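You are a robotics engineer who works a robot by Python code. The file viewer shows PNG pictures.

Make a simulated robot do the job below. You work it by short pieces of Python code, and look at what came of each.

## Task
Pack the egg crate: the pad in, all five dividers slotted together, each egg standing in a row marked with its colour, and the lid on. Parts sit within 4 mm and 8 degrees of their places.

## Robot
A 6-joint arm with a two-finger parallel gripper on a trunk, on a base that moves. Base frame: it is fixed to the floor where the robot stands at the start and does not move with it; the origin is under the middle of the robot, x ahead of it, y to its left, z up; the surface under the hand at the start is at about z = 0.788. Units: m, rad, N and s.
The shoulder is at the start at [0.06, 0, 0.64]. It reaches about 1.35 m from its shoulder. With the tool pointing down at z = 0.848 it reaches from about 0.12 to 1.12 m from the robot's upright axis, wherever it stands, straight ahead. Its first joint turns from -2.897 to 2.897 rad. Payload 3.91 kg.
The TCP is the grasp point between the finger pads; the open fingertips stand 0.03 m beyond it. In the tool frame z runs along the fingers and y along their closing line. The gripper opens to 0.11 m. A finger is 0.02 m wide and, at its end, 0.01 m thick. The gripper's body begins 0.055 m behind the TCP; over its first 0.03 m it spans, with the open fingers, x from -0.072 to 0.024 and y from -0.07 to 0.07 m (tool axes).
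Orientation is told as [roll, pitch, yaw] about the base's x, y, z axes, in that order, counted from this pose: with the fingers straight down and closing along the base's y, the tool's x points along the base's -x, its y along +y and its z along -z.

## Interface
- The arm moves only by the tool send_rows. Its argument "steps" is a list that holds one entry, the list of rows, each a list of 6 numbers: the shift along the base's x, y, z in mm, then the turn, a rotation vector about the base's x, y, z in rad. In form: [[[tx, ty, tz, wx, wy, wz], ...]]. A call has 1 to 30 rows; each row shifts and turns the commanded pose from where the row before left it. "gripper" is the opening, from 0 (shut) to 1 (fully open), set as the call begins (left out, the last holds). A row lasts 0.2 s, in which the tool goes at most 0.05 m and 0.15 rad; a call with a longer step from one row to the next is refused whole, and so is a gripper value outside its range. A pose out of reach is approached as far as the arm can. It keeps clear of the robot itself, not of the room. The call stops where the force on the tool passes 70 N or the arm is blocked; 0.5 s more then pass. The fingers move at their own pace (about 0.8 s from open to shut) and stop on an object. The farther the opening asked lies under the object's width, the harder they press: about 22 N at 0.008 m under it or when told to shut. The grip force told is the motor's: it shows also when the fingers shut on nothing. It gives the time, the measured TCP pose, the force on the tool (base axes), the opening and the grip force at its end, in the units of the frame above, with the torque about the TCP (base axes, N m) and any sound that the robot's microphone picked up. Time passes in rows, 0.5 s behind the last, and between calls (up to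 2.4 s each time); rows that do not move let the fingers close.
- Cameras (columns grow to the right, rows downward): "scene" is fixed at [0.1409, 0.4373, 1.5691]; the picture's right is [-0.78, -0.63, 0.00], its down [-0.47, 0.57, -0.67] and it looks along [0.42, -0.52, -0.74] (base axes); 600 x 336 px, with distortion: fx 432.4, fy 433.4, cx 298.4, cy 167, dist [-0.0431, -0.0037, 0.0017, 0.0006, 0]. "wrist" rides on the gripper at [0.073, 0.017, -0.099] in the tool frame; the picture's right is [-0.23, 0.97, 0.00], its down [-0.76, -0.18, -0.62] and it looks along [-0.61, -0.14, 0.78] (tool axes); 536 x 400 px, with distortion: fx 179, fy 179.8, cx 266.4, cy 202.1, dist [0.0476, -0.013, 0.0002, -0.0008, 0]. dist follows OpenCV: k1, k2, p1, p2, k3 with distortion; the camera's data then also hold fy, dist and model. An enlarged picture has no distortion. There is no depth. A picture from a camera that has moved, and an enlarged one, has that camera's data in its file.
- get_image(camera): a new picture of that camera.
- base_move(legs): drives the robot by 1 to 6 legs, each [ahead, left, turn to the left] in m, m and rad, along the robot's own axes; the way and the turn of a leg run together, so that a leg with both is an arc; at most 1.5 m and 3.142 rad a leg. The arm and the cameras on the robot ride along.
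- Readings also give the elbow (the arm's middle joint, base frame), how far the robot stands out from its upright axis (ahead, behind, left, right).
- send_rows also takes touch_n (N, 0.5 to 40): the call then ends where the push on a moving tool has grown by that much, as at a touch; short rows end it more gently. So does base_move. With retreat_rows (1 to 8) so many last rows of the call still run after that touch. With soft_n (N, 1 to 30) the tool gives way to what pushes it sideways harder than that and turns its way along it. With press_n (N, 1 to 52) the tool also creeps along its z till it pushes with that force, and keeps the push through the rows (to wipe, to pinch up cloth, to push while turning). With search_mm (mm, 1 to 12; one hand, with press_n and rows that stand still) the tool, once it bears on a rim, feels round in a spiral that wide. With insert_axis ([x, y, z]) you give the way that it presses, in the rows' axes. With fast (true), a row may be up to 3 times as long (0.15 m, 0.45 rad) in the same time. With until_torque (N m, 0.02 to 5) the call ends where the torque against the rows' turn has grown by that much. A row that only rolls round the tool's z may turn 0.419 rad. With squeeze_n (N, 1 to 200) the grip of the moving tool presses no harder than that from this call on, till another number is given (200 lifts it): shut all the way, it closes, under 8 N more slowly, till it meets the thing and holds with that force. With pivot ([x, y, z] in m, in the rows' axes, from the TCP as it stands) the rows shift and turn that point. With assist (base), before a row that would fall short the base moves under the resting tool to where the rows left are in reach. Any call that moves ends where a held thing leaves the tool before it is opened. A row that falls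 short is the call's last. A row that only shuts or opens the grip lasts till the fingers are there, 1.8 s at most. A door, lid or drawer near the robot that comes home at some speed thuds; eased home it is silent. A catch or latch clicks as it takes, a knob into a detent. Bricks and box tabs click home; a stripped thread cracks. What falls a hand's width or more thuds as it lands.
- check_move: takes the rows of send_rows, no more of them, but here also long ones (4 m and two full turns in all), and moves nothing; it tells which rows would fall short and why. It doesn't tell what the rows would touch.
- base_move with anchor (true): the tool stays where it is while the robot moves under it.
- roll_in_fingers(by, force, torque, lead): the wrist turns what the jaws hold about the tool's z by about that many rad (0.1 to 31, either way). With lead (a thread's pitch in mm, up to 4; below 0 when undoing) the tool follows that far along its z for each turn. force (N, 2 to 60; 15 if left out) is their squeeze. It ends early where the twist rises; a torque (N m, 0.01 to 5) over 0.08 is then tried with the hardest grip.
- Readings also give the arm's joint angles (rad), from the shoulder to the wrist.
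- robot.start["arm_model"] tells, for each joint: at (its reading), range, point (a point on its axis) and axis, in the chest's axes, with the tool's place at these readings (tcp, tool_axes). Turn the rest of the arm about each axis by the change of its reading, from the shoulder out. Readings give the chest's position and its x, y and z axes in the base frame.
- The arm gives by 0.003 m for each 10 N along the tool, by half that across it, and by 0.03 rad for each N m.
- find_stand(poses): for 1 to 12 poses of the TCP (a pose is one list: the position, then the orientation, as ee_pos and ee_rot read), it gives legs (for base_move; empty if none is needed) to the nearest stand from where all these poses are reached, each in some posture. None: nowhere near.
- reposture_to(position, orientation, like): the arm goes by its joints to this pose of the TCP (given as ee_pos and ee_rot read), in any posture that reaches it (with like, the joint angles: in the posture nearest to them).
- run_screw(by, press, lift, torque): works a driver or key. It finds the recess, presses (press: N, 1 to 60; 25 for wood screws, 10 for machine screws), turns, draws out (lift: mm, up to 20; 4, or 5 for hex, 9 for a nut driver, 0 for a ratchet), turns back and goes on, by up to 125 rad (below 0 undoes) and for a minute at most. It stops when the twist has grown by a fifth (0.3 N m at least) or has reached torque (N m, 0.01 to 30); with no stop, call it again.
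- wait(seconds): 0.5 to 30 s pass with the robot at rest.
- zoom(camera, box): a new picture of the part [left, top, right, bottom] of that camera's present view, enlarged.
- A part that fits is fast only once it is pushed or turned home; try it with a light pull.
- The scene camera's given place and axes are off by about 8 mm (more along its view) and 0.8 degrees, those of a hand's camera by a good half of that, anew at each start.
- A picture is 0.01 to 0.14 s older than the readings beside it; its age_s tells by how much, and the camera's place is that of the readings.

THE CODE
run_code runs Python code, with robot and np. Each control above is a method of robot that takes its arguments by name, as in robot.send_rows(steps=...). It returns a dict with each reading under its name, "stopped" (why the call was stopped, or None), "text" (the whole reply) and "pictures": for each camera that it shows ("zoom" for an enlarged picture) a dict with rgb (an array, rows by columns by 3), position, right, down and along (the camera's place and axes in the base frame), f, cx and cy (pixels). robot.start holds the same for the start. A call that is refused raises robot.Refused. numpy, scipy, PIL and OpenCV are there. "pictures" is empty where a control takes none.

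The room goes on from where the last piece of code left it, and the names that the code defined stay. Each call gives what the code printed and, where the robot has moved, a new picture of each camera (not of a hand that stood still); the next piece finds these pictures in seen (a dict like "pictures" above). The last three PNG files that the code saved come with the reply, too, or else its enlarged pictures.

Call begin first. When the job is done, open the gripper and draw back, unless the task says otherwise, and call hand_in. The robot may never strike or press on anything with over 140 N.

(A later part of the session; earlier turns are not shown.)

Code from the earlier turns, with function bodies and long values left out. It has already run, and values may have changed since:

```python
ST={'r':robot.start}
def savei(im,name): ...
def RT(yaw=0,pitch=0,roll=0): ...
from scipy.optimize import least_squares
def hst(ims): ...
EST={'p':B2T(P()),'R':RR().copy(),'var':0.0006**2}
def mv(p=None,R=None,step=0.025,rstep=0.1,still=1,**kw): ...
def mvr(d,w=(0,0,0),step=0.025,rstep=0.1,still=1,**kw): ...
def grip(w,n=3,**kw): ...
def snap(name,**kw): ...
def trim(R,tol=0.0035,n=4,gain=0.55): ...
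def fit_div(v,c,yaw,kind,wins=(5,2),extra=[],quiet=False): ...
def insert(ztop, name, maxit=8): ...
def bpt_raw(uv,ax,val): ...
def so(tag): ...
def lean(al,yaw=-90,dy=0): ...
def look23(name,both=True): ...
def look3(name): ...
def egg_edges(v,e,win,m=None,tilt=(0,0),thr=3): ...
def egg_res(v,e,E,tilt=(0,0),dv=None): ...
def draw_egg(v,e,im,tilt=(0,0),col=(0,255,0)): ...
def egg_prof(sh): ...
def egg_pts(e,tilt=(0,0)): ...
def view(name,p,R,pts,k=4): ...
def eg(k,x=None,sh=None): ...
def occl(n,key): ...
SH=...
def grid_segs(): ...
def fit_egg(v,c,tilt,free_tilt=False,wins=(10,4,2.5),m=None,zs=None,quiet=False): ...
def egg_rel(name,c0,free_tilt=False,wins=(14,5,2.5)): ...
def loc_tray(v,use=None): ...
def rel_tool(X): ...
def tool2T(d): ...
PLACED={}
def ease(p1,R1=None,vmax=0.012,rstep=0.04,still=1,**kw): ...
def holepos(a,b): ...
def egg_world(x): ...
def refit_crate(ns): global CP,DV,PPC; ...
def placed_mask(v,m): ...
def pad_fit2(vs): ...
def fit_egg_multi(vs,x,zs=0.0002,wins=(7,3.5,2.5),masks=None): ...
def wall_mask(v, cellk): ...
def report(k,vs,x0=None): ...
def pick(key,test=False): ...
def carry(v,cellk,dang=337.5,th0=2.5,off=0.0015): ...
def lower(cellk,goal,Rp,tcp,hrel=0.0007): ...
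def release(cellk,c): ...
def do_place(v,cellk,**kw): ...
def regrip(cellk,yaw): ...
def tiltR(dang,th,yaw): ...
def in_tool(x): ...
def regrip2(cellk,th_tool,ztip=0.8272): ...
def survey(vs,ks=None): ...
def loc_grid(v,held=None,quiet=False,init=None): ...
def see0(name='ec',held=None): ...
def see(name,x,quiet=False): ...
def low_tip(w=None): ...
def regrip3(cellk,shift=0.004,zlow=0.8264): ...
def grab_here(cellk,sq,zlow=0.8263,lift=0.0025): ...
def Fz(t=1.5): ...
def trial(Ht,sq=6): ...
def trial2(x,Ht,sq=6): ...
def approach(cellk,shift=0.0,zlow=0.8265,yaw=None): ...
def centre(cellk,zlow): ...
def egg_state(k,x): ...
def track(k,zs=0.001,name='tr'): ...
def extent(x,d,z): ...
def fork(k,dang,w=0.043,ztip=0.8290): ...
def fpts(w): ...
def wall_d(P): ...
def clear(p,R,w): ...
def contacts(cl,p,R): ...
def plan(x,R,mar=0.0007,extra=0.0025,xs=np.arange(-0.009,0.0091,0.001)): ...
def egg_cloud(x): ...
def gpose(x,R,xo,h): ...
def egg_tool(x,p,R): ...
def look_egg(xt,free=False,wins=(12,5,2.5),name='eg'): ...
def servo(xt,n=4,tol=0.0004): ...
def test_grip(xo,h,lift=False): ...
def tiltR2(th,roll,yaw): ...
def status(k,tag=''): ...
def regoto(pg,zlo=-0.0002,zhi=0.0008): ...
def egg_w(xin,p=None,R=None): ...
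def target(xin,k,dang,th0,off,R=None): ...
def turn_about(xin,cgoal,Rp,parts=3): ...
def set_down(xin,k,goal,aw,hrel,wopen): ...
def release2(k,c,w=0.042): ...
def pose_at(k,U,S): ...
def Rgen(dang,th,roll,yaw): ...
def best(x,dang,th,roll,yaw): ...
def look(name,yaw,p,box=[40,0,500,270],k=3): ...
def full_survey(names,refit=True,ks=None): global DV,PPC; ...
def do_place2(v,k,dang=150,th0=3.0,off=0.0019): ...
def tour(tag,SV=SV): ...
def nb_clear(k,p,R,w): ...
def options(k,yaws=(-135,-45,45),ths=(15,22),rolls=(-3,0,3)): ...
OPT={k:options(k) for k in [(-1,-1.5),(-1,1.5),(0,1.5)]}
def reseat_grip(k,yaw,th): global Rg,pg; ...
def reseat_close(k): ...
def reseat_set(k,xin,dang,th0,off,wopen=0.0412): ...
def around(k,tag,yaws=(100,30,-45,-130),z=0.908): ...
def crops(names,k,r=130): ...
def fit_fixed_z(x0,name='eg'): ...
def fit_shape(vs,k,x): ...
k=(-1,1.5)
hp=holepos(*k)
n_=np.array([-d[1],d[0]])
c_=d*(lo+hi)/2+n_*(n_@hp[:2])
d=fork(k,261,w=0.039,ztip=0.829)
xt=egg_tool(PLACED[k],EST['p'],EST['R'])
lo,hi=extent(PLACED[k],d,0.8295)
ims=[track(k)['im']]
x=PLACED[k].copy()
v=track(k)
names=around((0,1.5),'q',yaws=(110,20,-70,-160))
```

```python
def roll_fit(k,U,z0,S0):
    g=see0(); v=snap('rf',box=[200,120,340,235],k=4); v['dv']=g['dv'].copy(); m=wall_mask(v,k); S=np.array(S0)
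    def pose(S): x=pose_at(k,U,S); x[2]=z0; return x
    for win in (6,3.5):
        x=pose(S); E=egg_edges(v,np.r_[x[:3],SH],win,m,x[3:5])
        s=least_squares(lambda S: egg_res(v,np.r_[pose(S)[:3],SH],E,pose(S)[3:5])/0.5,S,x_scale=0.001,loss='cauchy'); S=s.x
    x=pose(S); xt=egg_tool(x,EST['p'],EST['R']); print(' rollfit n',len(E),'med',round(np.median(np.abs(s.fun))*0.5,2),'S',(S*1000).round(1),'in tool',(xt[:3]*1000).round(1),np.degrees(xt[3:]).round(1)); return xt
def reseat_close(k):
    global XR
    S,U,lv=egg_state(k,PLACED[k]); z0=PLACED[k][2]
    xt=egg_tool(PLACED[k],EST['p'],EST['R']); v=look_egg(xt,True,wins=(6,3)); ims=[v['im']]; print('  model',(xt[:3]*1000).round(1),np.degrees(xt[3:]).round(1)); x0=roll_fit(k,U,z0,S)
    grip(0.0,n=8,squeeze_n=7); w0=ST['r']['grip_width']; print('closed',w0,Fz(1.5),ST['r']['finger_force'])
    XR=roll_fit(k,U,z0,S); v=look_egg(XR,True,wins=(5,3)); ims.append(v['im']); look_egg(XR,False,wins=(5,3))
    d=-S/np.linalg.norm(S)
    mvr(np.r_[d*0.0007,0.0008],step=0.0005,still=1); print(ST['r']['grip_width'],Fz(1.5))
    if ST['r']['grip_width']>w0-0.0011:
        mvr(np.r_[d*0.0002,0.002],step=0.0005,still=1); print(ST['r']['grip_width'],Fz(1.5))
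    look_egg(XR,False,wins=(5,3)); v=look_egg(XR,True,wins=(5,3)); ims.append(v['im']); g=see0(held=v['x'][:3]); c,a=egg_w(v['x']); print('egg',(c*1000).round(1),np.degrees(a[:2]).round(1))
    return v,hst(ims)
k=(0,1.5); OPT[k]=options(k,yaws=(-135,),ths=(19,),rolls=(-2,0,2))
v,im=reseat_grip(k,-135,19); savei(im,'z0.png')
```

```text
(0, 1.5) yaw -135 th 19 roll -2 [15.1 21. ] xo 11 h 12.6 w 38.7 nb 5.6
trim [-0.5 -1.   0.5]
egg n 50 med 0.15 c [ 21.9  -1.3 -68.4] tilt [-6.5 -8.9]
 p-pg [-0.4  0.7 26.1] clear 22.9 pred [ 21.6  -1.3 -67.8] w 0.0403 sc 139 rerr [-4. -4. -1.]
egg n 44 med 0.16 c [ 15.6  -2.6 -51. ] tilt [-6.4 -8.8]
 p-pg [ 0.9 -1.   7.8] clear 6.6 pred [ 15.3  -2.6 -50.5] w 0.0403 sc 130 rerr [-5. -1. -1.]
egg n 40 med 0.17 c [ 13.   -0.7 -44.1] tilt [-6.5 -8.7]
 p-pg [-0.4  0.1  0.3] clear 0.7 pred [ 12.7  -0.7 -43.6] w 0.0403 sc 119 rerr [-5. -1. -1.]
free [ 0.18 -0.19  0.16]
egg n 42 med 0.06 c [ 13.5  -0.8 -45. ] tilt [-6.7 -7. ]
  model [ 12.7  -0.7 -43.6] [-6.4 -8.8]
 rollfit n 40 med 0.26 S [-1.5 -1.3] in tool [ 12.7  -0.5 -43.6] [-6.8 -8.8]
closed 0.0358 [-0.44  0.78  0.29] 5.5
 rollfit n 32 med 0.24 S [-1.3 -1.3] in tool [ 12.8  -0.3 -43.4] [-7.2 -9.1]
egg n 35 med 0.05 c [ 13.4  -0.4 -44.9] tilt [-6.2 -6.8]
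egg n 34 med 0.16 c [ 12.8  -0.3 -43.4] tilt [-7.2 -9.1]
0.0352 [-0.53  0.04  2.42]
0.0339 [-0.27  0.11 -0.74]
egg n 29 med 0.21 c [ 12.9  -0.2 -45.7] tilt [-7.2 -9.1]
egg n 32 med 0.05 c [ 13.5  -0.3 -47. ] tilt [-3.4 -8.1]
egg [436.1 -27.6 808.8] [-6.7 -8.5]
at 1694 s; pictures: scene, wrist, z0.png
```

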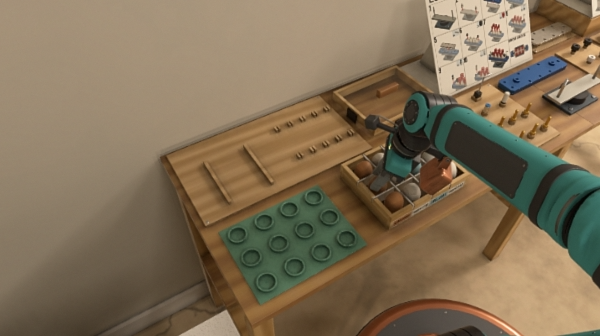

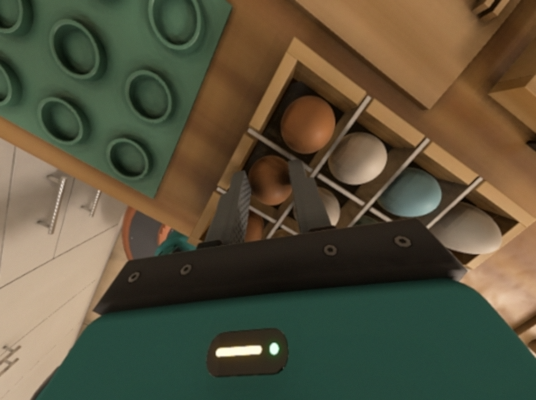

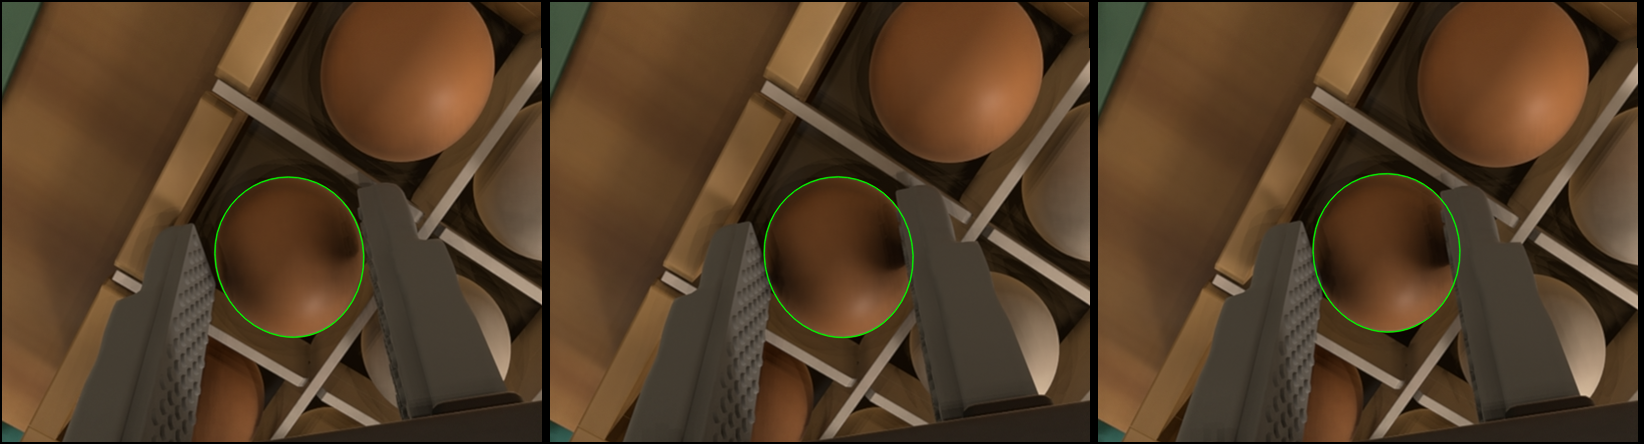

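```python
xa=v['x'].copy()
mvr([0.0004,0.0004,0.002],step=0.0005,still=1); print(ST['r']['grip_width'],Fz(2))
v=look_egg(xa,True,wins=(6,3)); g=see0(held=v['x'][:3]); c,a=egg_w(v['x']); print('egg',(c*1000).round(1),np.degrees(a[:2]).round(1)); savei(v['im'],'z0.png')
```

```text
0.0339 [ 0.07  0.08 -0.62]
egg n 32 med 0.05 c [ 13.5  -0.3 -47.1] tilt [-3.6 -8. ]
egg [436.1 -26.7 810.5] [-6.7 -8.8]
at 1697 s; pictures: scene, wrist, z0.png
```

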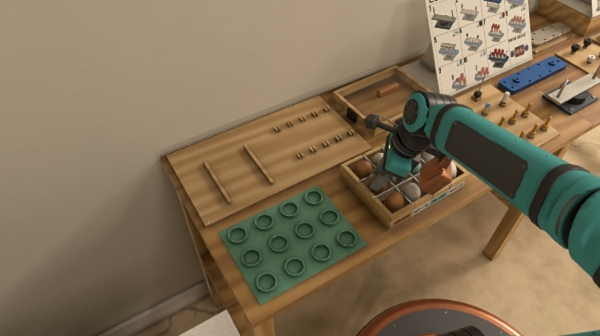

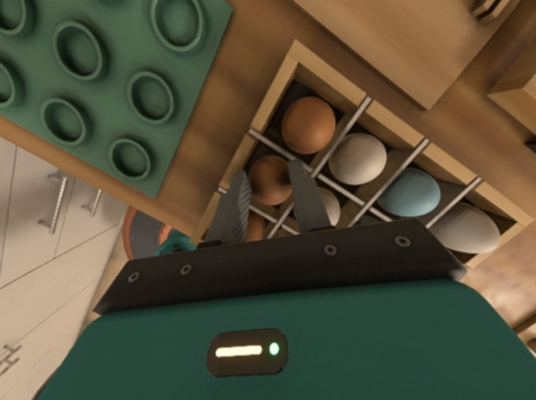

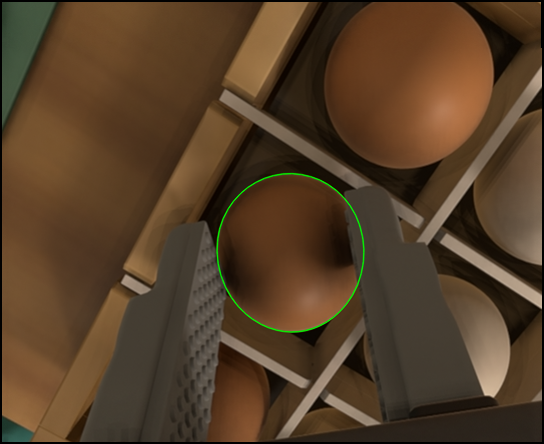

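```python
def reseat_low(k,xin,dang,th0,off,hrel=0.0008,wopen=0.040,up=0.003):
    PLACED.pop(k,None); g=see0(held=xin[:3]); c,a=egg_w(xin); print('now',(c*1000).round(1),np.degrees(a[:2]).round(1))
    goal,Rp,tcp=target(xin,k,dang,th0,off)
    dzs=np.arange(hrel,0.008,0.0001); cl=np.array([clear(tcp+[0,0,dz],Rp,wopen) for dz in dzs]); hrel=dzs[np.argmax(cl>0.0006)]; print('hrel',hrel,'nb',nb_clear(k,tcp+[0,0,hrel],Rp,wopen))
    ease(EST['p']+[0,0,goal[2]+hrel+up-c[2]],vmax=0.001)
    turn_about(xin,goal+[0,0,hrel+up],Rp,parts=2)
    v=look_egg(xin,True,wins=(6,3)); assert np.abs(v['x'][:3]-xin[:3]).max()<0.002
    c,a=egg_w(xin); mvr((goal-c)*[0.8,0.8,1]+[0,0,hrel+0.001],step=0.001,still=2)
    c,a=set_down(xin,k,goal,None,hrel,wopen); print(Fz(1),ST['r']['grip_width'])
    return release2(k,c,w=wopen)
xin=np.r_[0.0130,-0.00025,-0.0462,np.radians([-3.6,-9.3])]
savei(reseat_low(k,xin,230,4.0,0.0016),'z1.png')
names=around((0,1.5),'q',yaws=(110,20,-70,-160)); full_survey(names,refit=False,ks=[(-1,1.5),(0,1.5),(1,1.5),(-1,0.5),(0,0.5),(1,0.5)]); savei(crops(names,k),'z0.png')
```

```text
now [436.3 -26.6 811.5] [-5.8 -7.9]
hrel 0.0008 nb 0.005997303776538208
  turn 1 [ 0.2 -1.   0.1] [-4.4 -5.4] 0.034
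  turn 2 [ 0.4 -0.  -0.1] [-3.  -2.9] 0.034
egg n 32 med 0.04 c [ 13.1  -0.3 -46.6] tilt [-3.6 -8.5]
  err [-0.3 -0.   2.5] lean [-2.8 -3. ] clear 3.8
  err [0.5 0.2 1.3] lean [-2.8 -3. ] clear 2.7
  err [-0.   0.1  1.2] lean [-2.8 -3. ] clear 2.5
[ 0.23 -0.33 -0.86] 0.034
grid n 156 med 0.24 dv [ 1.1 -0.1 -0.1 -4.1 -0.2 -1.4]
(0, 1.5) n [50] med 0.08 off [-1.8 -2.1] lean(u,v) [-4.9 -5.3] |lean| 7.2 z 809.5
S [-1.5 -1.7] U [0.2 0.1]
grid n 245 med 0.19 dv [ 0.3 -0.3  0.3 -1.1  0.4 -0.8]
grid n 159 med 0.27 dv [ 0.3 -0.5  0.4  0.3  1.8 -0.1]
grid n 303 med 0.25 dv [ 0.8 -0.6 -0.1 -0.3  1.3 -1.2]
grid n 255 med 0.24 dv [ 0.6 -0.7  0.7  3.8  0.6  0.7]
(-1, 1.5) [38, 57, 57, 20] 0.18 z 811.1 lean [-1.7 -4.3] 4.6 S [-0.9 -2.1] U [-0.3 -0.6] from cell [ 0.4 -3.3]
(0, 1.5) [46, 55, 50, 45] 0.18 z 810.9 lean [-4.7 -4.7] 6.7 S [-1.3 -1.6] U [0.3 0. ] from cell [-0.2 -2.7]
(1, 1.5) [58, 32, 40, 45] 0.21 z 810.8 lean [-4.9 -5.7] 7.5 S [-1.3 -1.5] U [0.4 0.4] from cell [-0.2 -2.8]
(-1, 0.5) [35, 22, 60, 55] 0.21 z 811.1 lean [-1.4  4.5] 4.7 S [-1.7  2. ] U [-1.2  0.5] from cell [-0.4  1.5]
(0, 0.5) [25, 39, 48, 60] 0.16 z 810.9 lean [-1.9  4.5] 4.9 S [-1.5  2.2] U [-0.8  0.7] from cell [-0.2  1.7]
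(1, 0.5) [53, 32, 21, 60] 0.23 z 810.9 lean [-1.3  4.7] 4.9 S [-1.6  2.4] U [-1.2  0.8] from cell [-0.3  1.9]
at 1726 s; pictures: scene, wrist, z1.png, z0.png
```

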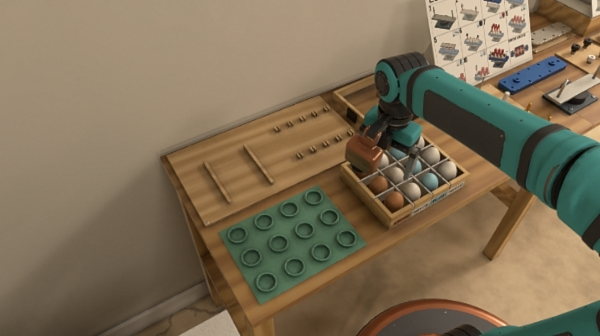

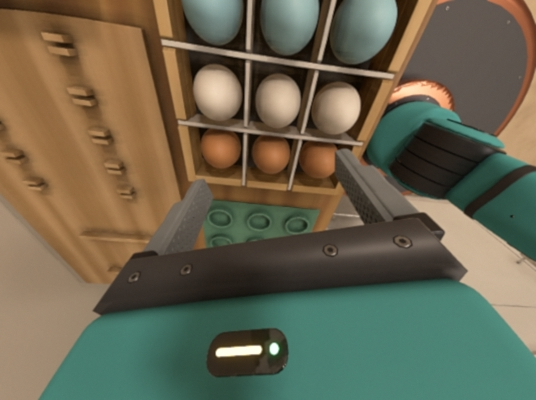

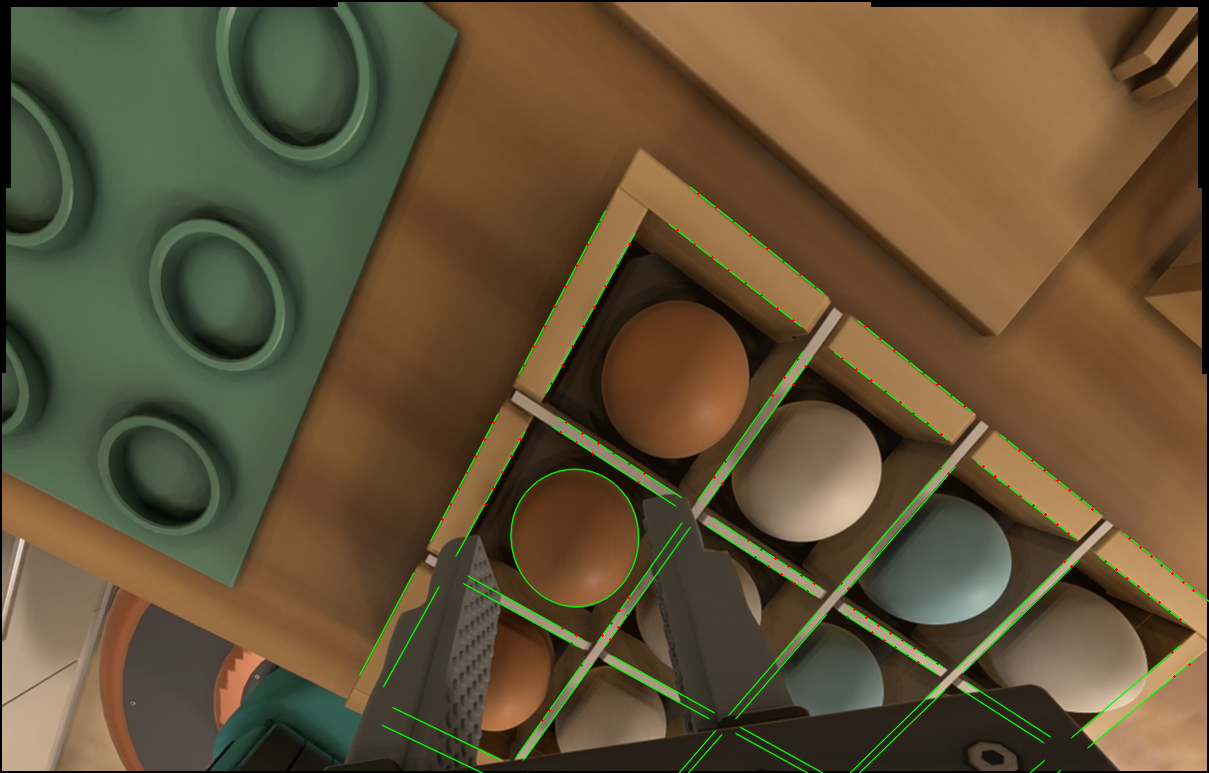

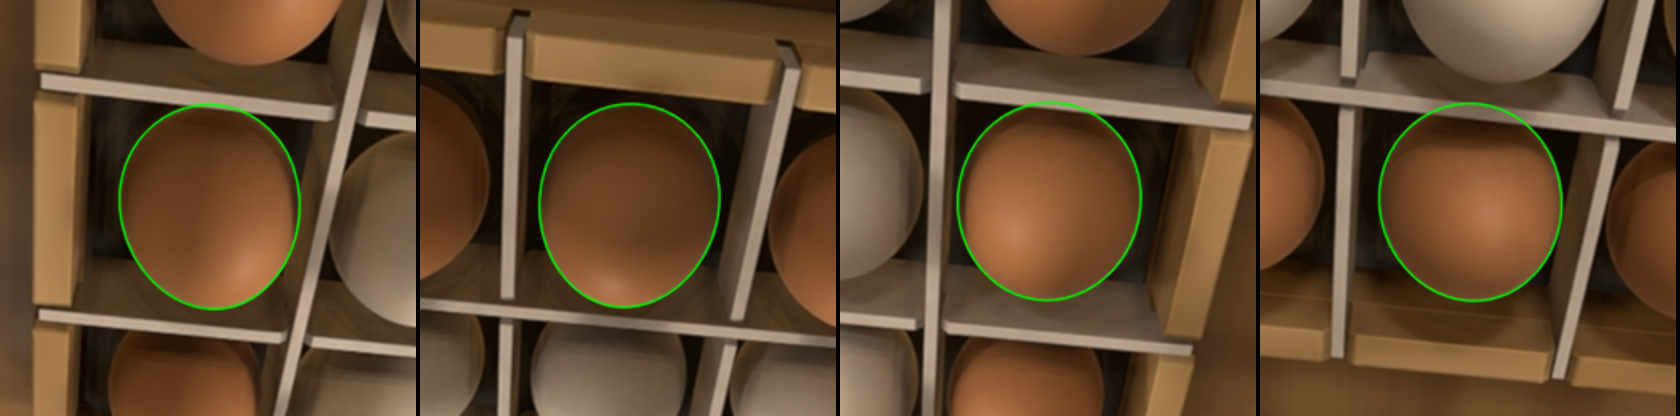

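```python
k=(1,1.5); OPT[k]=options(k,yaws=(-135,),ths=(18,21),rolls=(-2,0,2))
v,im=reseat_grip(k,-135,18); savei(im,'z0.png')
```

```text
(1, 1.5) yaw -135 th 18 roll 0 [17.5 18.1] xo 10 h 13.0 w 38.6 nb 14.1
(1, 1.5) yaw -135 th 21 roll 0 [17.5 18.1] xo 11 h 12.2 w 38.8 nb 14.2
trim [1.3 0.1 1.2]
egg n 48 med 0.16 c [ 21.1  -0.6 -69.3] tilt [ -0.4 -10.5]
 p-pg [ 0.5 -0.2 26.5] clear 24.5 pred [ 20.7  -0.4 -68.7] w 0.0395 sc 52 rerr [2. 1. 0.]
egg n 44 med 0.21 c [ 15.3   1.2 -51.6] tilt [ -0.6 -10.5]
 p-pg [-0.9  1.2  8. ] clear 6.6 pred [ 15.    1.3 -51.1] w 0.0395 sc 52 rerr [-1. -0. -0.]
egg n 40 med 0.21 c [ 12.5  -0.7 -43.5] tilt [ -0.6 -10.5]
 p-pg [ 0.3 -0.3 -0.4] clear 0.6 pred [ 12.3  -0.5 -43.2] w 0.0395 sc 42 rerr [-0. -1. -2.]
free [-0.06 -0.29 -0.3 ]
egg n 41 med 0.06 c [ 13.4  -0.7 -45.1] tilt [-1.  -7.8]
  model [ 12.3  -0.5 -43.2] [ -0.6 -10.5]
 rollfit n 38 med 0.18 S [-1.3 -1.5] in tool [ 12.5  -0.3 -43.3] [ -0.6 -10.5]
closed 0.0351 [0.25 0.68 0.35] 6.3
 rollfit n 32 med 0.28 S [-0.9 -1.6] in tool [ 12.1   0.1 -43.4] [ -1.2 -11.7]
egg n 33 med 0.05 c [ 12.9  -0.2 -45.5] tilt [-1.7 -7.6]
egg n 32 med 0.21 c [ 11.9   0.2 -43.2] tilt [ -1.2 -11.7]
0.0351 [-0.06  0.08 -0.11]
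0.0351 [ 0.03  0.1  -0.66]
egg n 32 med 0.18 c [ 11.8   0.2 -43.1] tilt [ -1.2 -11.7]
egg n 33 med 0.05 c [ 12.8  -0.1 -45.3] tilt [-1.7 -7.9]
egg [490.7 -27.4 812.1] [-6.1 -8.8]
at 1757 s; pictures: scene, wrist, z0.png
```

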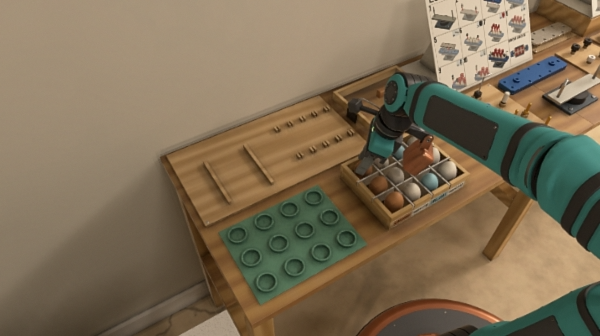

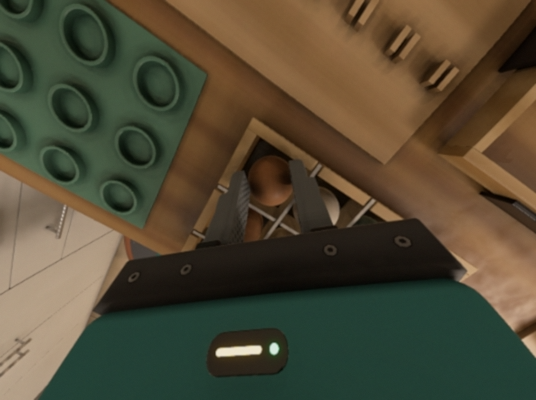

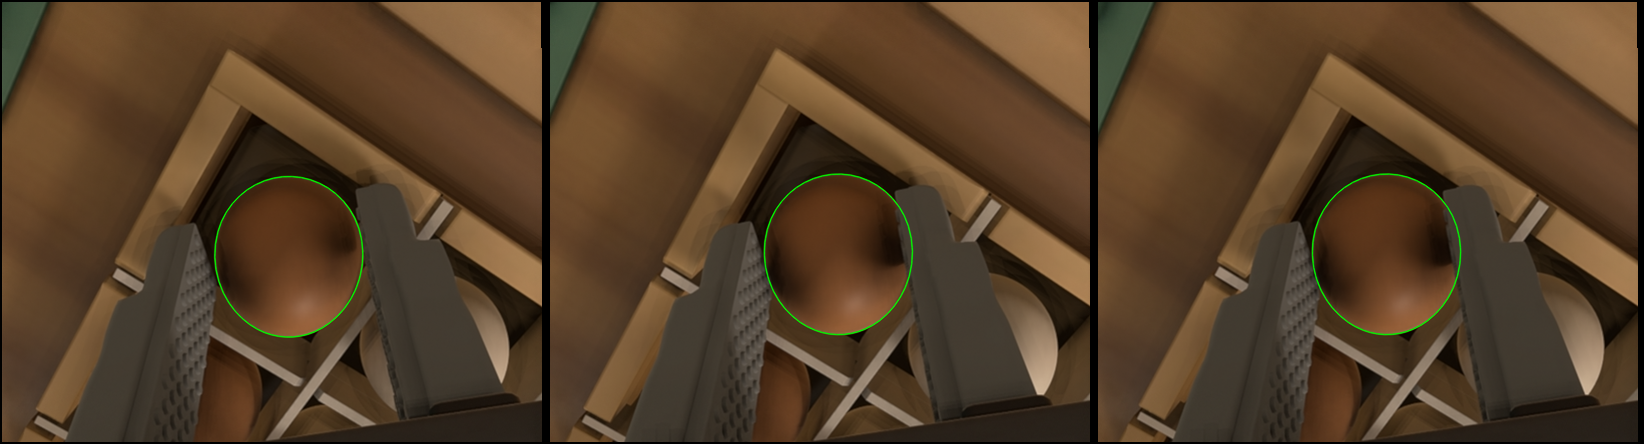

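```python
xin=np.r_[0.01215,0.0001,-0.0437,np.radians([-1.4,-10.6])]
savei(reseat_low(k,xin,230,3.8,0.0016,hrel=0.0012),'z1.png')
names=around((0,1.5),'q',yaws=(110,20,-70,-160)); full_survey(names,refit=False,ks=[(-1,1.5),(0,1.5),(1,1.5),(-1,0.5),(0,0.5),(1,0.5)]); savei(crops(names,k),'z0.png')
```

```text
now [491.  -27.5 813.8] [-4.4 -6.6]
hrel 0.0012 nb 0.016316544209260136
  turn 1 [-0.4  0.4  0.3] [-3.7 -4.6] 0.0351
  turn 2 [ 0.5 -0.8  0.4] [-2.  -3.1] 0.0351
egg n 33 med 0.04 c [ 12.7  -0.1 -45.1] tilt [-1.6 -8.3]
  err [ 0.2 -0.2  1.7] lean [-2.  -3.2] clear 2.0
[ 0.11 -0.11 -0.73] 0.0351
grid n 64 med 0.24 dv [-0.5 -1.6  0.2 -0.3  0.1 -0.5]
(1, 1.5) n [48] med 0.08 off [-1.5 -2.1] lean(u,v) [-3.9 -5.7] |lean| 6.9 z 809.7
S [-1.3 -1.7] U [0.1 0.2]
grid n 248 med 0.2 dv [ 0.4 -0.7 -0.2 -2.5  1.  -2.5]
grid n 158 med 0.25 dv [ 1.2  0.2  0.   0.8  2.7 -0. ]
grid n 306 med 0.24 dv [ 0.1 -0.2  0.8 -0.8  1.9  0.5]
grid n 258 med 0.22 dv [ 0.5 -1.3  0.3  3.3  1.7  0.2]
(-1, 1.5) [38, 60, 58, 20] 0.17 z 811.2 lean [-1.7 -4.4] 4.7 S [-0.9 -2.1] U [-0.4 -0.6] from cell [ 0.3 -3.3]
(0, 1.5) [48, 56, 49, 45] 0.19 z 810.9 lean [-4.7 -5.2] 7.0 S [-1.2 -1.7] U [0.4 0.1] from cell [-0.1 -2.9]
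(1, 1.5) [56, 35, 40, 45] 0.21 z 810.9 lean [-3.  -4.3] 5.3 S [-1.2 -1.8] U [-0.2 -0.4] from cell [-0. -3.]
(-1, 0.5) [34, 21, 60, 55] 0.19 z 811.1 lean [-1.2  4.6] 4.8 S [-1.7  2. ] U [-1.3  0.4] from cell [-0.4  1.5]
(0, 0.5) [25, 39, 48, 60] 0.16 z 810.9 lean [-2.   4.4] 4.9 S [-1.5  2.2] U [-0.8  0.7] from cell [-0.2  1.6]
(1, 0.5) [53, 33, 22, 60] 0.21 z 811.0 lean [-1.4  4.6] 4.8 S [-1.6  2.3] U [-1.1  0.8] from cell [-0.3  1.8]
at 1783 s; pictures: scene, wrist, z1.png, z0.png
```

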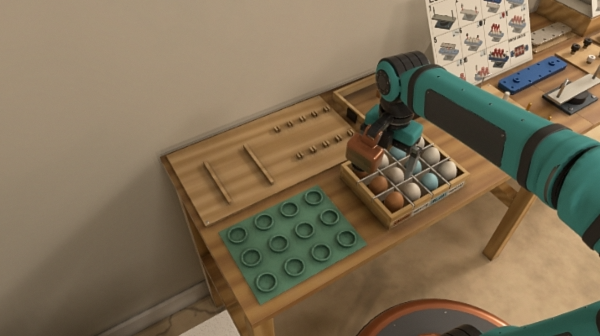

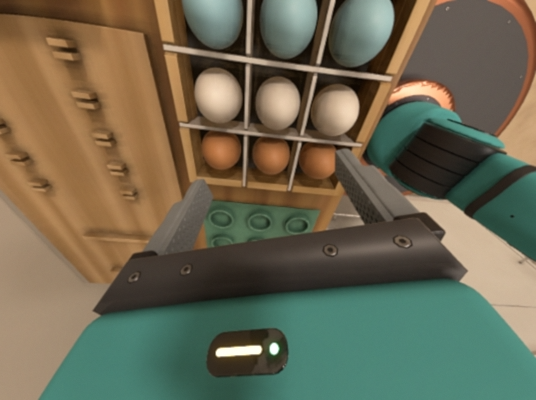

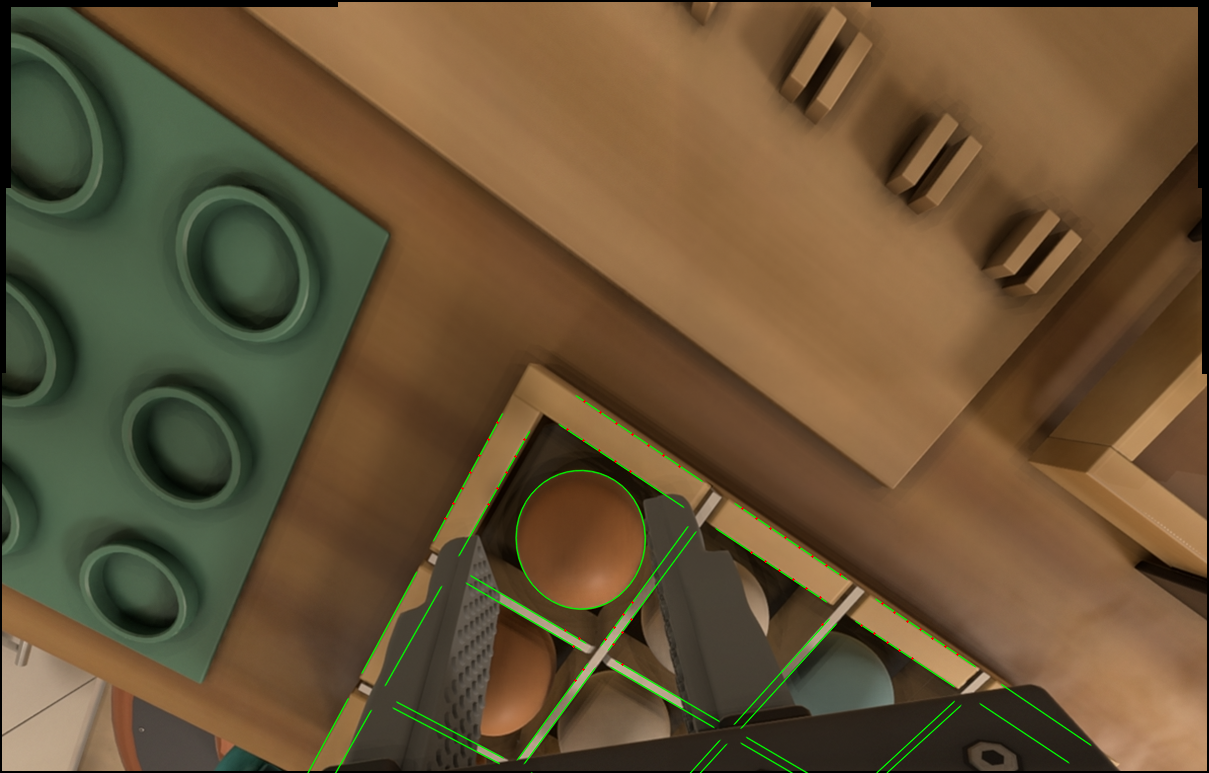

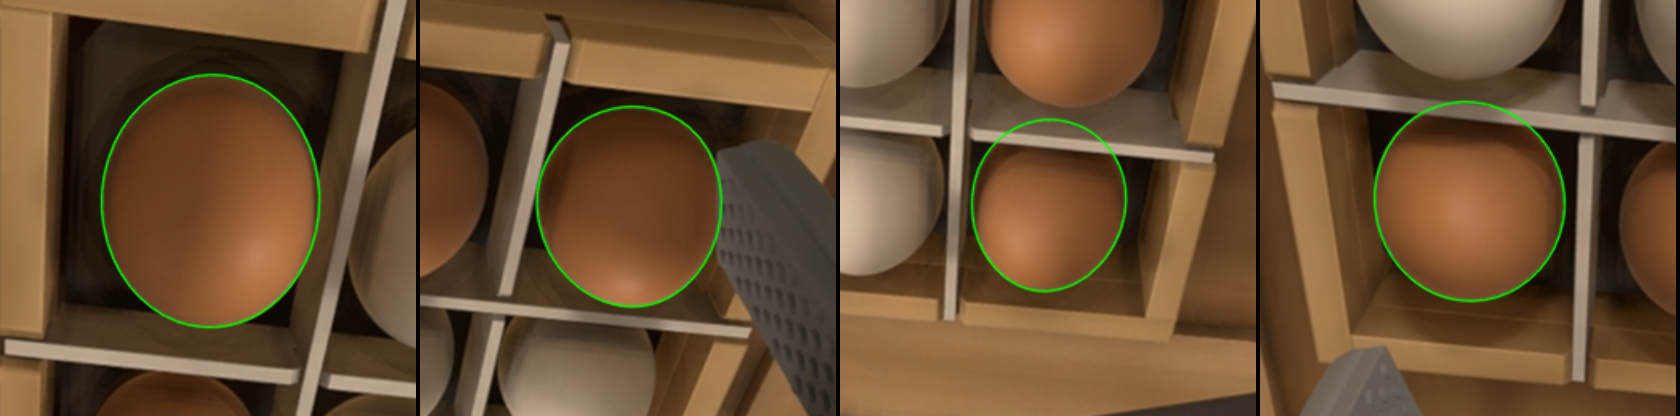

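```python
k=(0,1.5); OPT[k]=options(k,yaws=(-135,),ths=(19,),rolls=(-2,0,2))
v,im=reseat_grip(k,-135,19); savei(im,'z0.png')
```

```text
(0, 1.5) yaw -135 th 19 roll 0 [18.  18.6] xo 11 h 12.6 w 38.5 nb 5.4
trim [-3.2  0.5  0.2]
egg n 48 med 0.13 c [ 22.3  -0.3 -67.5] tilt [ -0.6 -11.7]
 p-pg [ 0.3  0.4 25.1] clear 23.5 pred [ 21.9  -0.2 -66.9] w 0.0397 sc 135 rerr [-6.  1. -1.]
egg n 43 med 0.15 c [ 16.    0.4 -52.1] tilt [ -0.7 -11.7]
 p-pg [-0.9  0.2  8.4] clear 7.0 pred [ 15.7   0.5 -51.3] w 0.0397 sc 126 rerr [-7. -1. -2.]
egg n 41 med 0.14 c [ 13.4  -0.3 -43.5] tilt [ -0.8 -11.7]
 p-pg [-0.1 -0.  -0.5] clear 0.9 pred [ 13.1  -0.3 -42.8] w 0.0397 sc 114 rerr [-8.  0. -2.]
free [ 0.09 -0.14 -0.09]
egg n 41 med 0.08 c [ 13.7  -0.4 -44.1] tilt [ -1.1 -10.4]
  model [ 13.1  -0.3 -42.8] [ -0.7 -11.7]
 rollfit n 39 med 0.24 S [-1.1 -1.8] in tool [ 13.   -0.1 -42.8] [ -1.2 -11.9]
closed 0.0357 [ 0.02  0.37 -0.19] 6.2
 rollfit n 32 med 0.2 S [-0.9 -2. ] in tool [ 12.6   0.2 -43. ] [ -1.9 -11.9]
egg n 34 med 0.06 c [ 13.6  -0.3 -45. ] tilt [-2.3 -9.5]
egg n 32 med 0.1 c [ 13.   -0.1 -43.6] tilt [ -1.9 -11.9]
0.0357 [-0.14 -0.34 -0.19]
0.0357 [-0.1  -0.   -0.56]
egg n 32 med 0.08 c [ 12.9  -0.1 -43.5] tilt [ -1.9 -11.9]
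egg n 34 med 0.06 c [ 13.5  -0.2 -44.7] tilt [-2.3 -9.8]
egg [435.8 -28.7 812.5] [-4.8 -7.6]
at 1815 s; pictures: scene, wrist, z0.png
```

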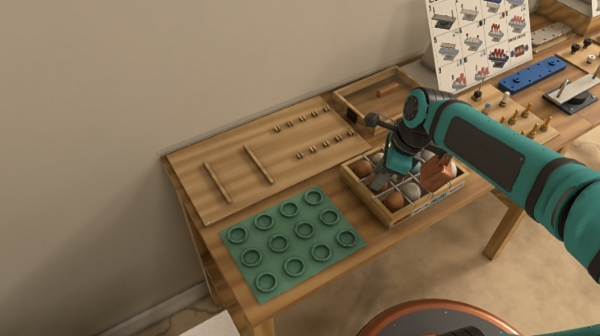

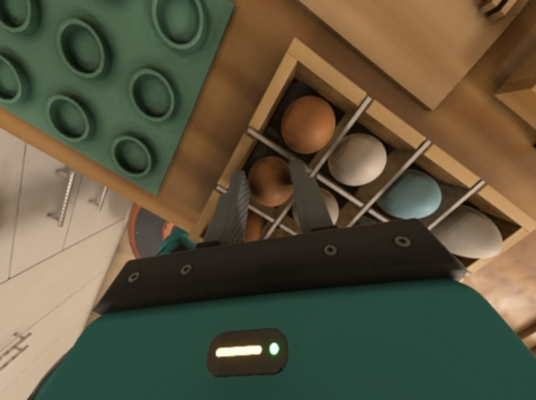

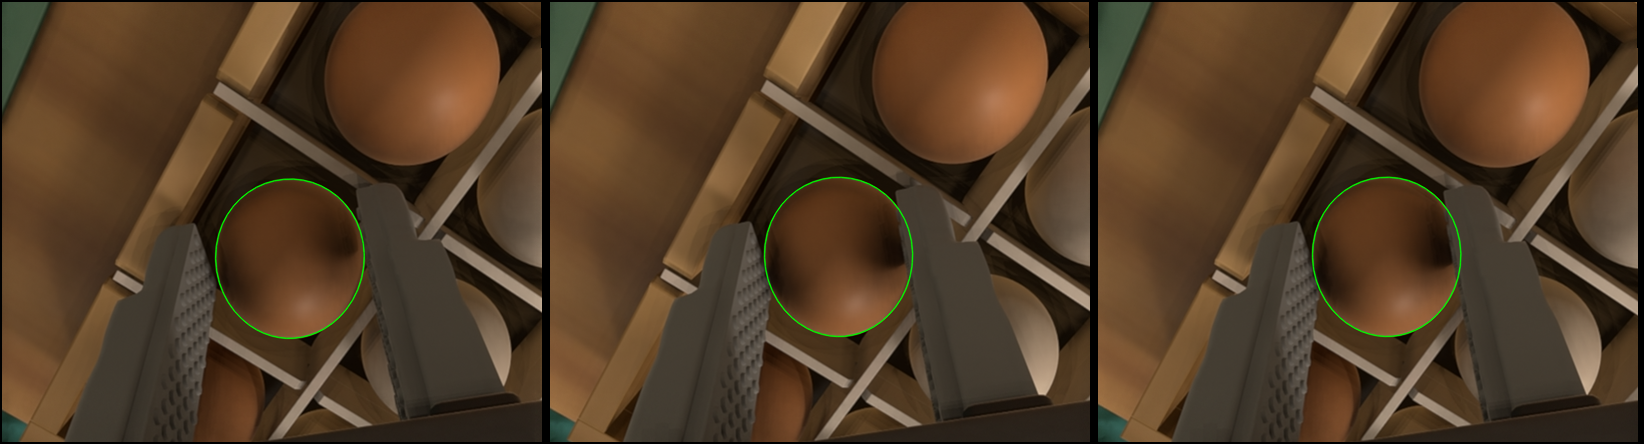

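```python
xin=XR*0.68+v['x']*0.32
savei(reseat_low(k,xin,230,3.8,0.0016,hrel=0.0010),'z1.png')
names=around((0,1.5),'q',yaws=(110,20,-70,-160)); full_survey(names,refit=False,ks=[(-1,1.5),(0,1.5),(1,1.5),(-1,0.5),(0,0.5),(1,0.5)])
names=around((0,-1.5),'r',yaws=(100,15,-70,-160)); savei(full_survey(names,refit=False,ks=[(a,b) for b in (-0.5,-1.5) for a in (-1,0,1)]),'z0.png')
```

```text
now [436.1 -28.8 813.8] [-4.  -6.4]
hrel 0.001 nb 0.004832284375055651
  turn 1 [-0.7  0.1 -0.8] [-3.3 -4.6] 0.0357
  turn 2 [ 0.5 -0.2  0.2] [-2.1 -3.1] 0.0357
egg n 34 med 0.05 c [ 13.4  -0.2 -44.5] tilt [ -2.3 -10.2]
  err [0.2 0.5 2.8] lean [-2.2 -3.2] clear 2.9
  err [ 0.6 -0.1  1.5] lean [-2.3 -3.1] clear 1.9
  err [ 0.6 -0.1  1.5] lean [-2.3 -3.1] clear 1.9
  err [-0.7  0.3  1.5] lean [-2.2 -3.1] clear 1.7
  err [-0.4 -0.2  1.2] lean [-2.2 -3.1] clear 1.7
  err [-0.4 -0.2  1.2] lean [-2.2 -3.1] clear 1.6
  err [-0.  -0.8  0.2] lean [-2.2 -3.1] clear 0.9
  err [ 0.  -0.1  0.9] lean [-2.2 -3.2] clear 1.4
[ 0.08 -0.01 -0.72] 0.0357
grid n 145 med 0.15 dv [ 0.4 -0.2 -0.5 -3.3  0.  -0.2]
(0, 1.5) n [46] med 0.09 off [-1.8 -2. ] lean(u,v) [-3.2 -4.9] |lean| 5.9 z 809.8
S [-1.5 -1.7] U [-0.5  0. ]
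grid n 254 med 0.2 dv [ 1.  -0.2  0.4 -2.5  1.4 -1.1]
grid n 154 med 0.24 dv [ 1.   1.   0.1  0.6  0.7 -0.2]
grid n 312 med 0.24 dv [ 0.9 -1.6 -0.4 -0.7  1.9 -0. ]
grid n 254 med 0.2 dv [-0.6 -0.9  0.2  1.6  2.1 -0.2]
(-1, 1.5) [39, 60, 57, 19] 0.16 z 811.1 lean [-1.8 -4.6] 5.0 S [-0.9 -2.1] U [-0.3 -0.5] from cell [ 0.3 -3.3]
(0, 1.5) [46, 56, 50, 45] 0.19 z 810.9 lean [-3.2 -4.4] 5.5 S [-1.4 -1.6] U [-0.3 -0.1] from cell [-0.2 -2.7]
(1, 1.5) [56, 35, 38, 45] 0.21 z 810.9 lean [-2.9 -4.6] 5.5 S [-1.2 -1.9] U [-0.2 -0.3] from cell [-0. -3.]
(-1, 0.5) [34, 22, 60, 54] 0.21 z 811.1 lean [-1.3  4.6] 4.7 S [-1.7  2. ] U [-1.2  0.4] from cell [-0.4  1.4]
(0, 0.5) [27, 39, 48, 60] 0.17 z 810.9 lean [-1.9  4.4] 4.8 S [-1.5  2.2] U [-0.8  0.7] from cell [-0.2  1.6]
(1, 0.5) [53, 33, 20, 60] 0.21 z 811.0 lean [-1.4  4.6] 4.8 S [-1.6  2.3] U [-1.1  0.8] from cell [-0.3  1.8]
grid n 149 med 0.21 dv [-0.2  0.9  1.4  0.7  3.4 -0.8]
grid n 278 med 0.22 dv [-0.1  0.1  0.9 -0.2  0.9 -2.5]
grid n 265 med 0.22 dv [ 1.3 -0.5 -0.6 -0.7  1.8 -1.1]
grid n 337 med 0.29 dv [-0.5  0.6  0.6  0.6 -0.1  0.1]
(-1, -0.5) [35, 60, 60, 21] 0.19 z 811.2 lean [-1.   5.8] 5.9 S [-1.3  1.9] U [-1.  -0.1] from cell [0.  1.4]
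(0, -0.5) [38, 29, 60, 48] 0.22 z 811.0 lean [-0.8  7.5] 7.5 S [-1.2  2. ] U [-0.9 -0.6] from cell [0.2 1.6]
(1, -0.5) [33, 40, 55, 60] 0.29 z 810.8 lean [-2.6  8.4] 8.8 S [-1.2  2.2] U [-0.3 -0.6] from cell [0. 2.]
(-1, -1.5) [21, 60, 60, 38] 0.18 z 810.7 lean [  4.5 -12.6] 13.4 S [-0.  -2.2] U [-1.5  2.1] from cell [ 1.7 -3.9]
(0, -1.5) [45, 51, 60, 44] 0.15 z 810.8 lean [  2.8 -10. ] 10.4 S [ 0. -2.] U [-0.9  1.4] from cell [ 1.6 -3.6]
(1, -1.5) [44, 41, 35, 60] 0.2 z 810.9 lean [-3.8 -6. ] 7.1 S [-0.8 -1.9] U [0.5 0.1] from cell [ 0.4 -3.2]
at 1862 s; pictures: scene, wrist, z1.png, z0.png
```

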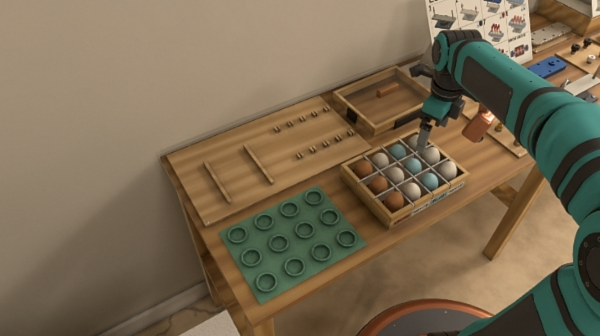

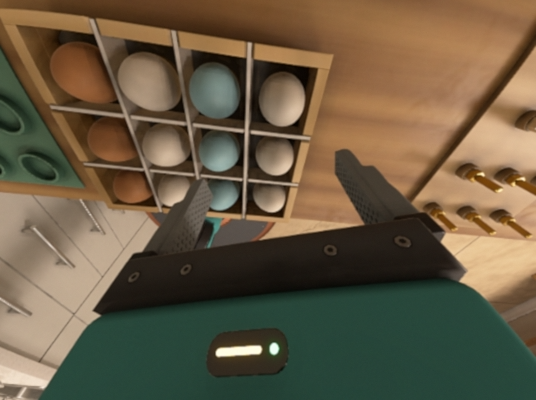

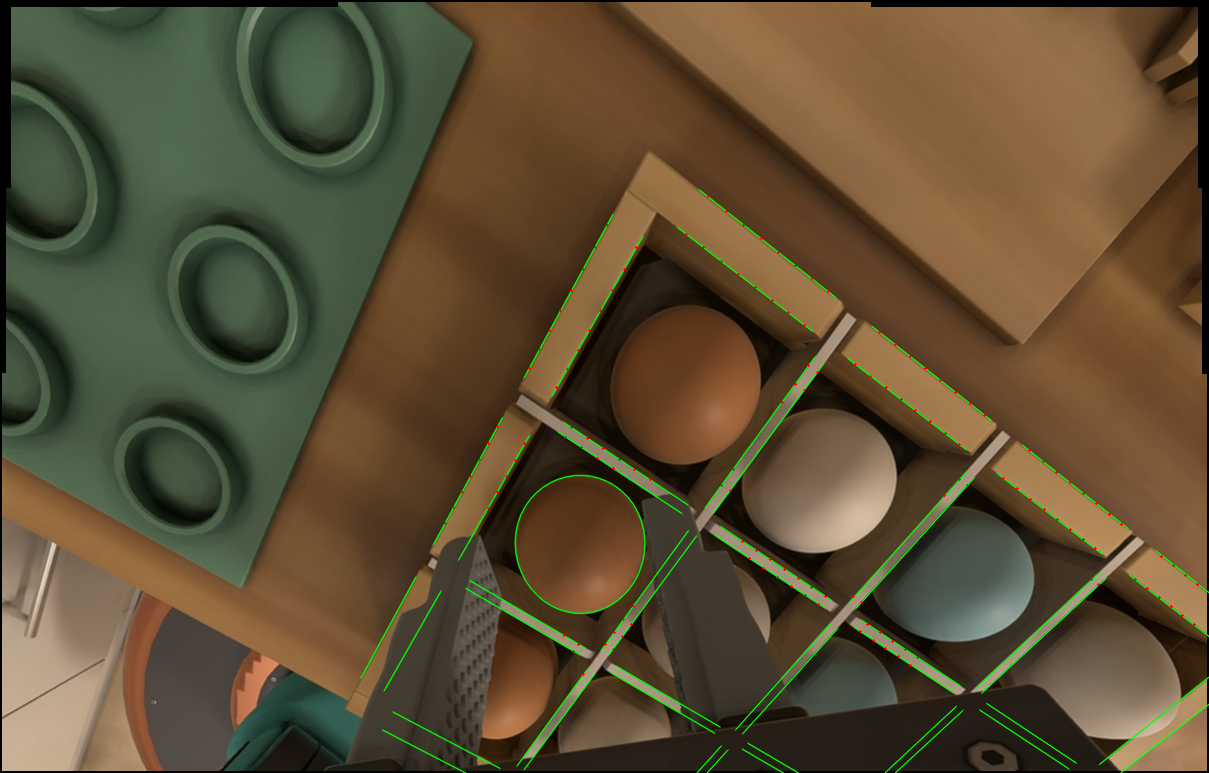

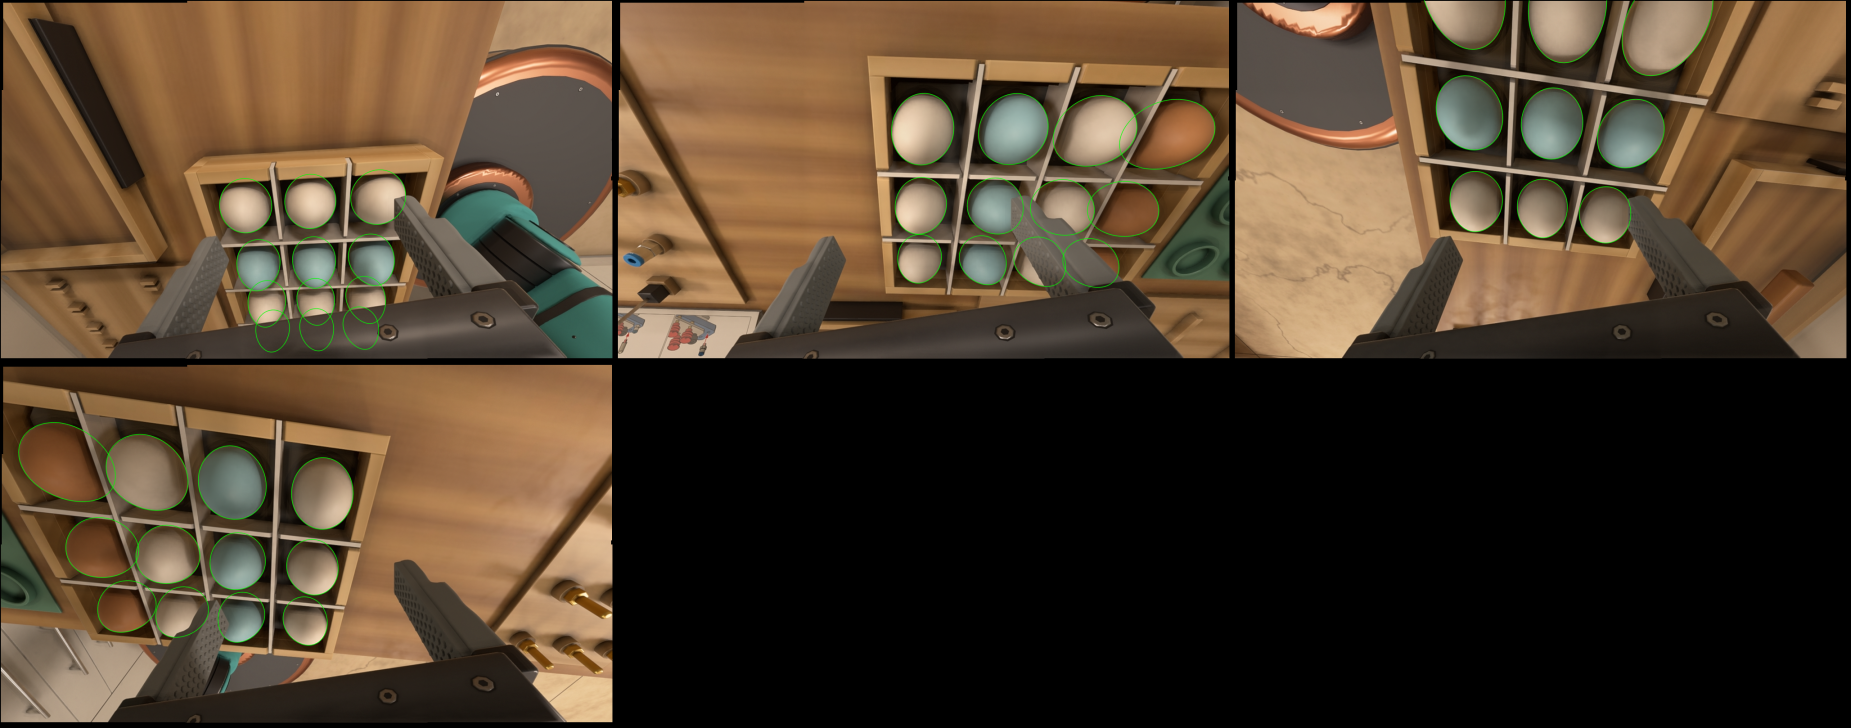

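```python
k=(-1,-1.5); OPT[k]=options(k,yaws=(-45,),ths=(20,24),rolls=(-4,-2,0,2))
v,im=reseat_grip(k,-45,24); savei(im,'z0.png')
```

```text
(-1, -1.5) yaw -45 th 20 roll 0 [20.9 15.5] xo 12 h 11.8 w 39.0 nb 11.7
(-1, -1.5) yaw -45 th 24 roll 0 [20.4 14.6] xo 12 h 11.0 w 39.3 nb 12.3
trim [ 0.2  2.8 -2.1]
egg n 47 med 0.05 c [ 24.1   1.1 -65.6] tilt [  5.7 -12.1]
 p-pg [ 0.4 -1.3 25.5] clear 21.6 pred [ 23.8   1.1 -65.2] w 0.0409 sc 188 rerr [ 3.  3. -4.]
egg n 43 med 0.07 c [ 19.9   0.3 -50.1] tilt [  5.8 -12. ]
 p-pg [-0.8  1.1  9.7] clear 6.7 pred [ 19.7   0.4 -49.8] w 0.0409 sc 157 rerr [ 2.  3. -4.]
egg n 42 med 0.07 c [ 14.8   0.3 -41. ] tilt [  5.7 -12.1]
 p-pg [-0.1  0.4 -0.7] clear 0.4 pred [ 14.5   0.3 -40.7] w 0.0409 sc 133 rerr [ 3.  4. -3.]
free [-0.18  0.03 -0.13]
egg n 42 med 0.06 c [ 15.    0.2 -41.3] tilt [  5.7 -11.5]
  model [ 14.5   0.3 -40.7] [  5.7 -12.1]
 rollfit n 41 med 0.34 S [ 0.1 -2.2] in tool [ 14.6   0.4 -40.7] [  5.6 -12. ]
closed 0.0364 [-0.13  0.13 -0.08] 6.1
 rollfit n 34 med 0.23 S [ 0.2 -2.2] in tool [ 14.4   1.  -40.8] [  5.6 -11.7]
egg n 35 med 0.07 c [ 14.8   0.9 -41.5] tilt [  6.1 -10.8]
egg n 35 med 0.15 c [ 14.5   0.9 -41. ] tilt [  5.6 -11.7]
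0.0364 [-0.35 -0.1  -0.02]
0.0364 [ 0.17  0.29 -0.52]
egg n 35 med 0.09 c [ 14.5   0.9 -41. ] tilt [  5.6 -11.7]
egg n 35 med 0.05 c [ 14.8   0.9 -41.6] tilt [  6.  -10.6]
egg [ 382.5 -196.1  813.1] [  5.3 -13.6]
at 1888 s; pictures: scene, wrist, z0.png
```

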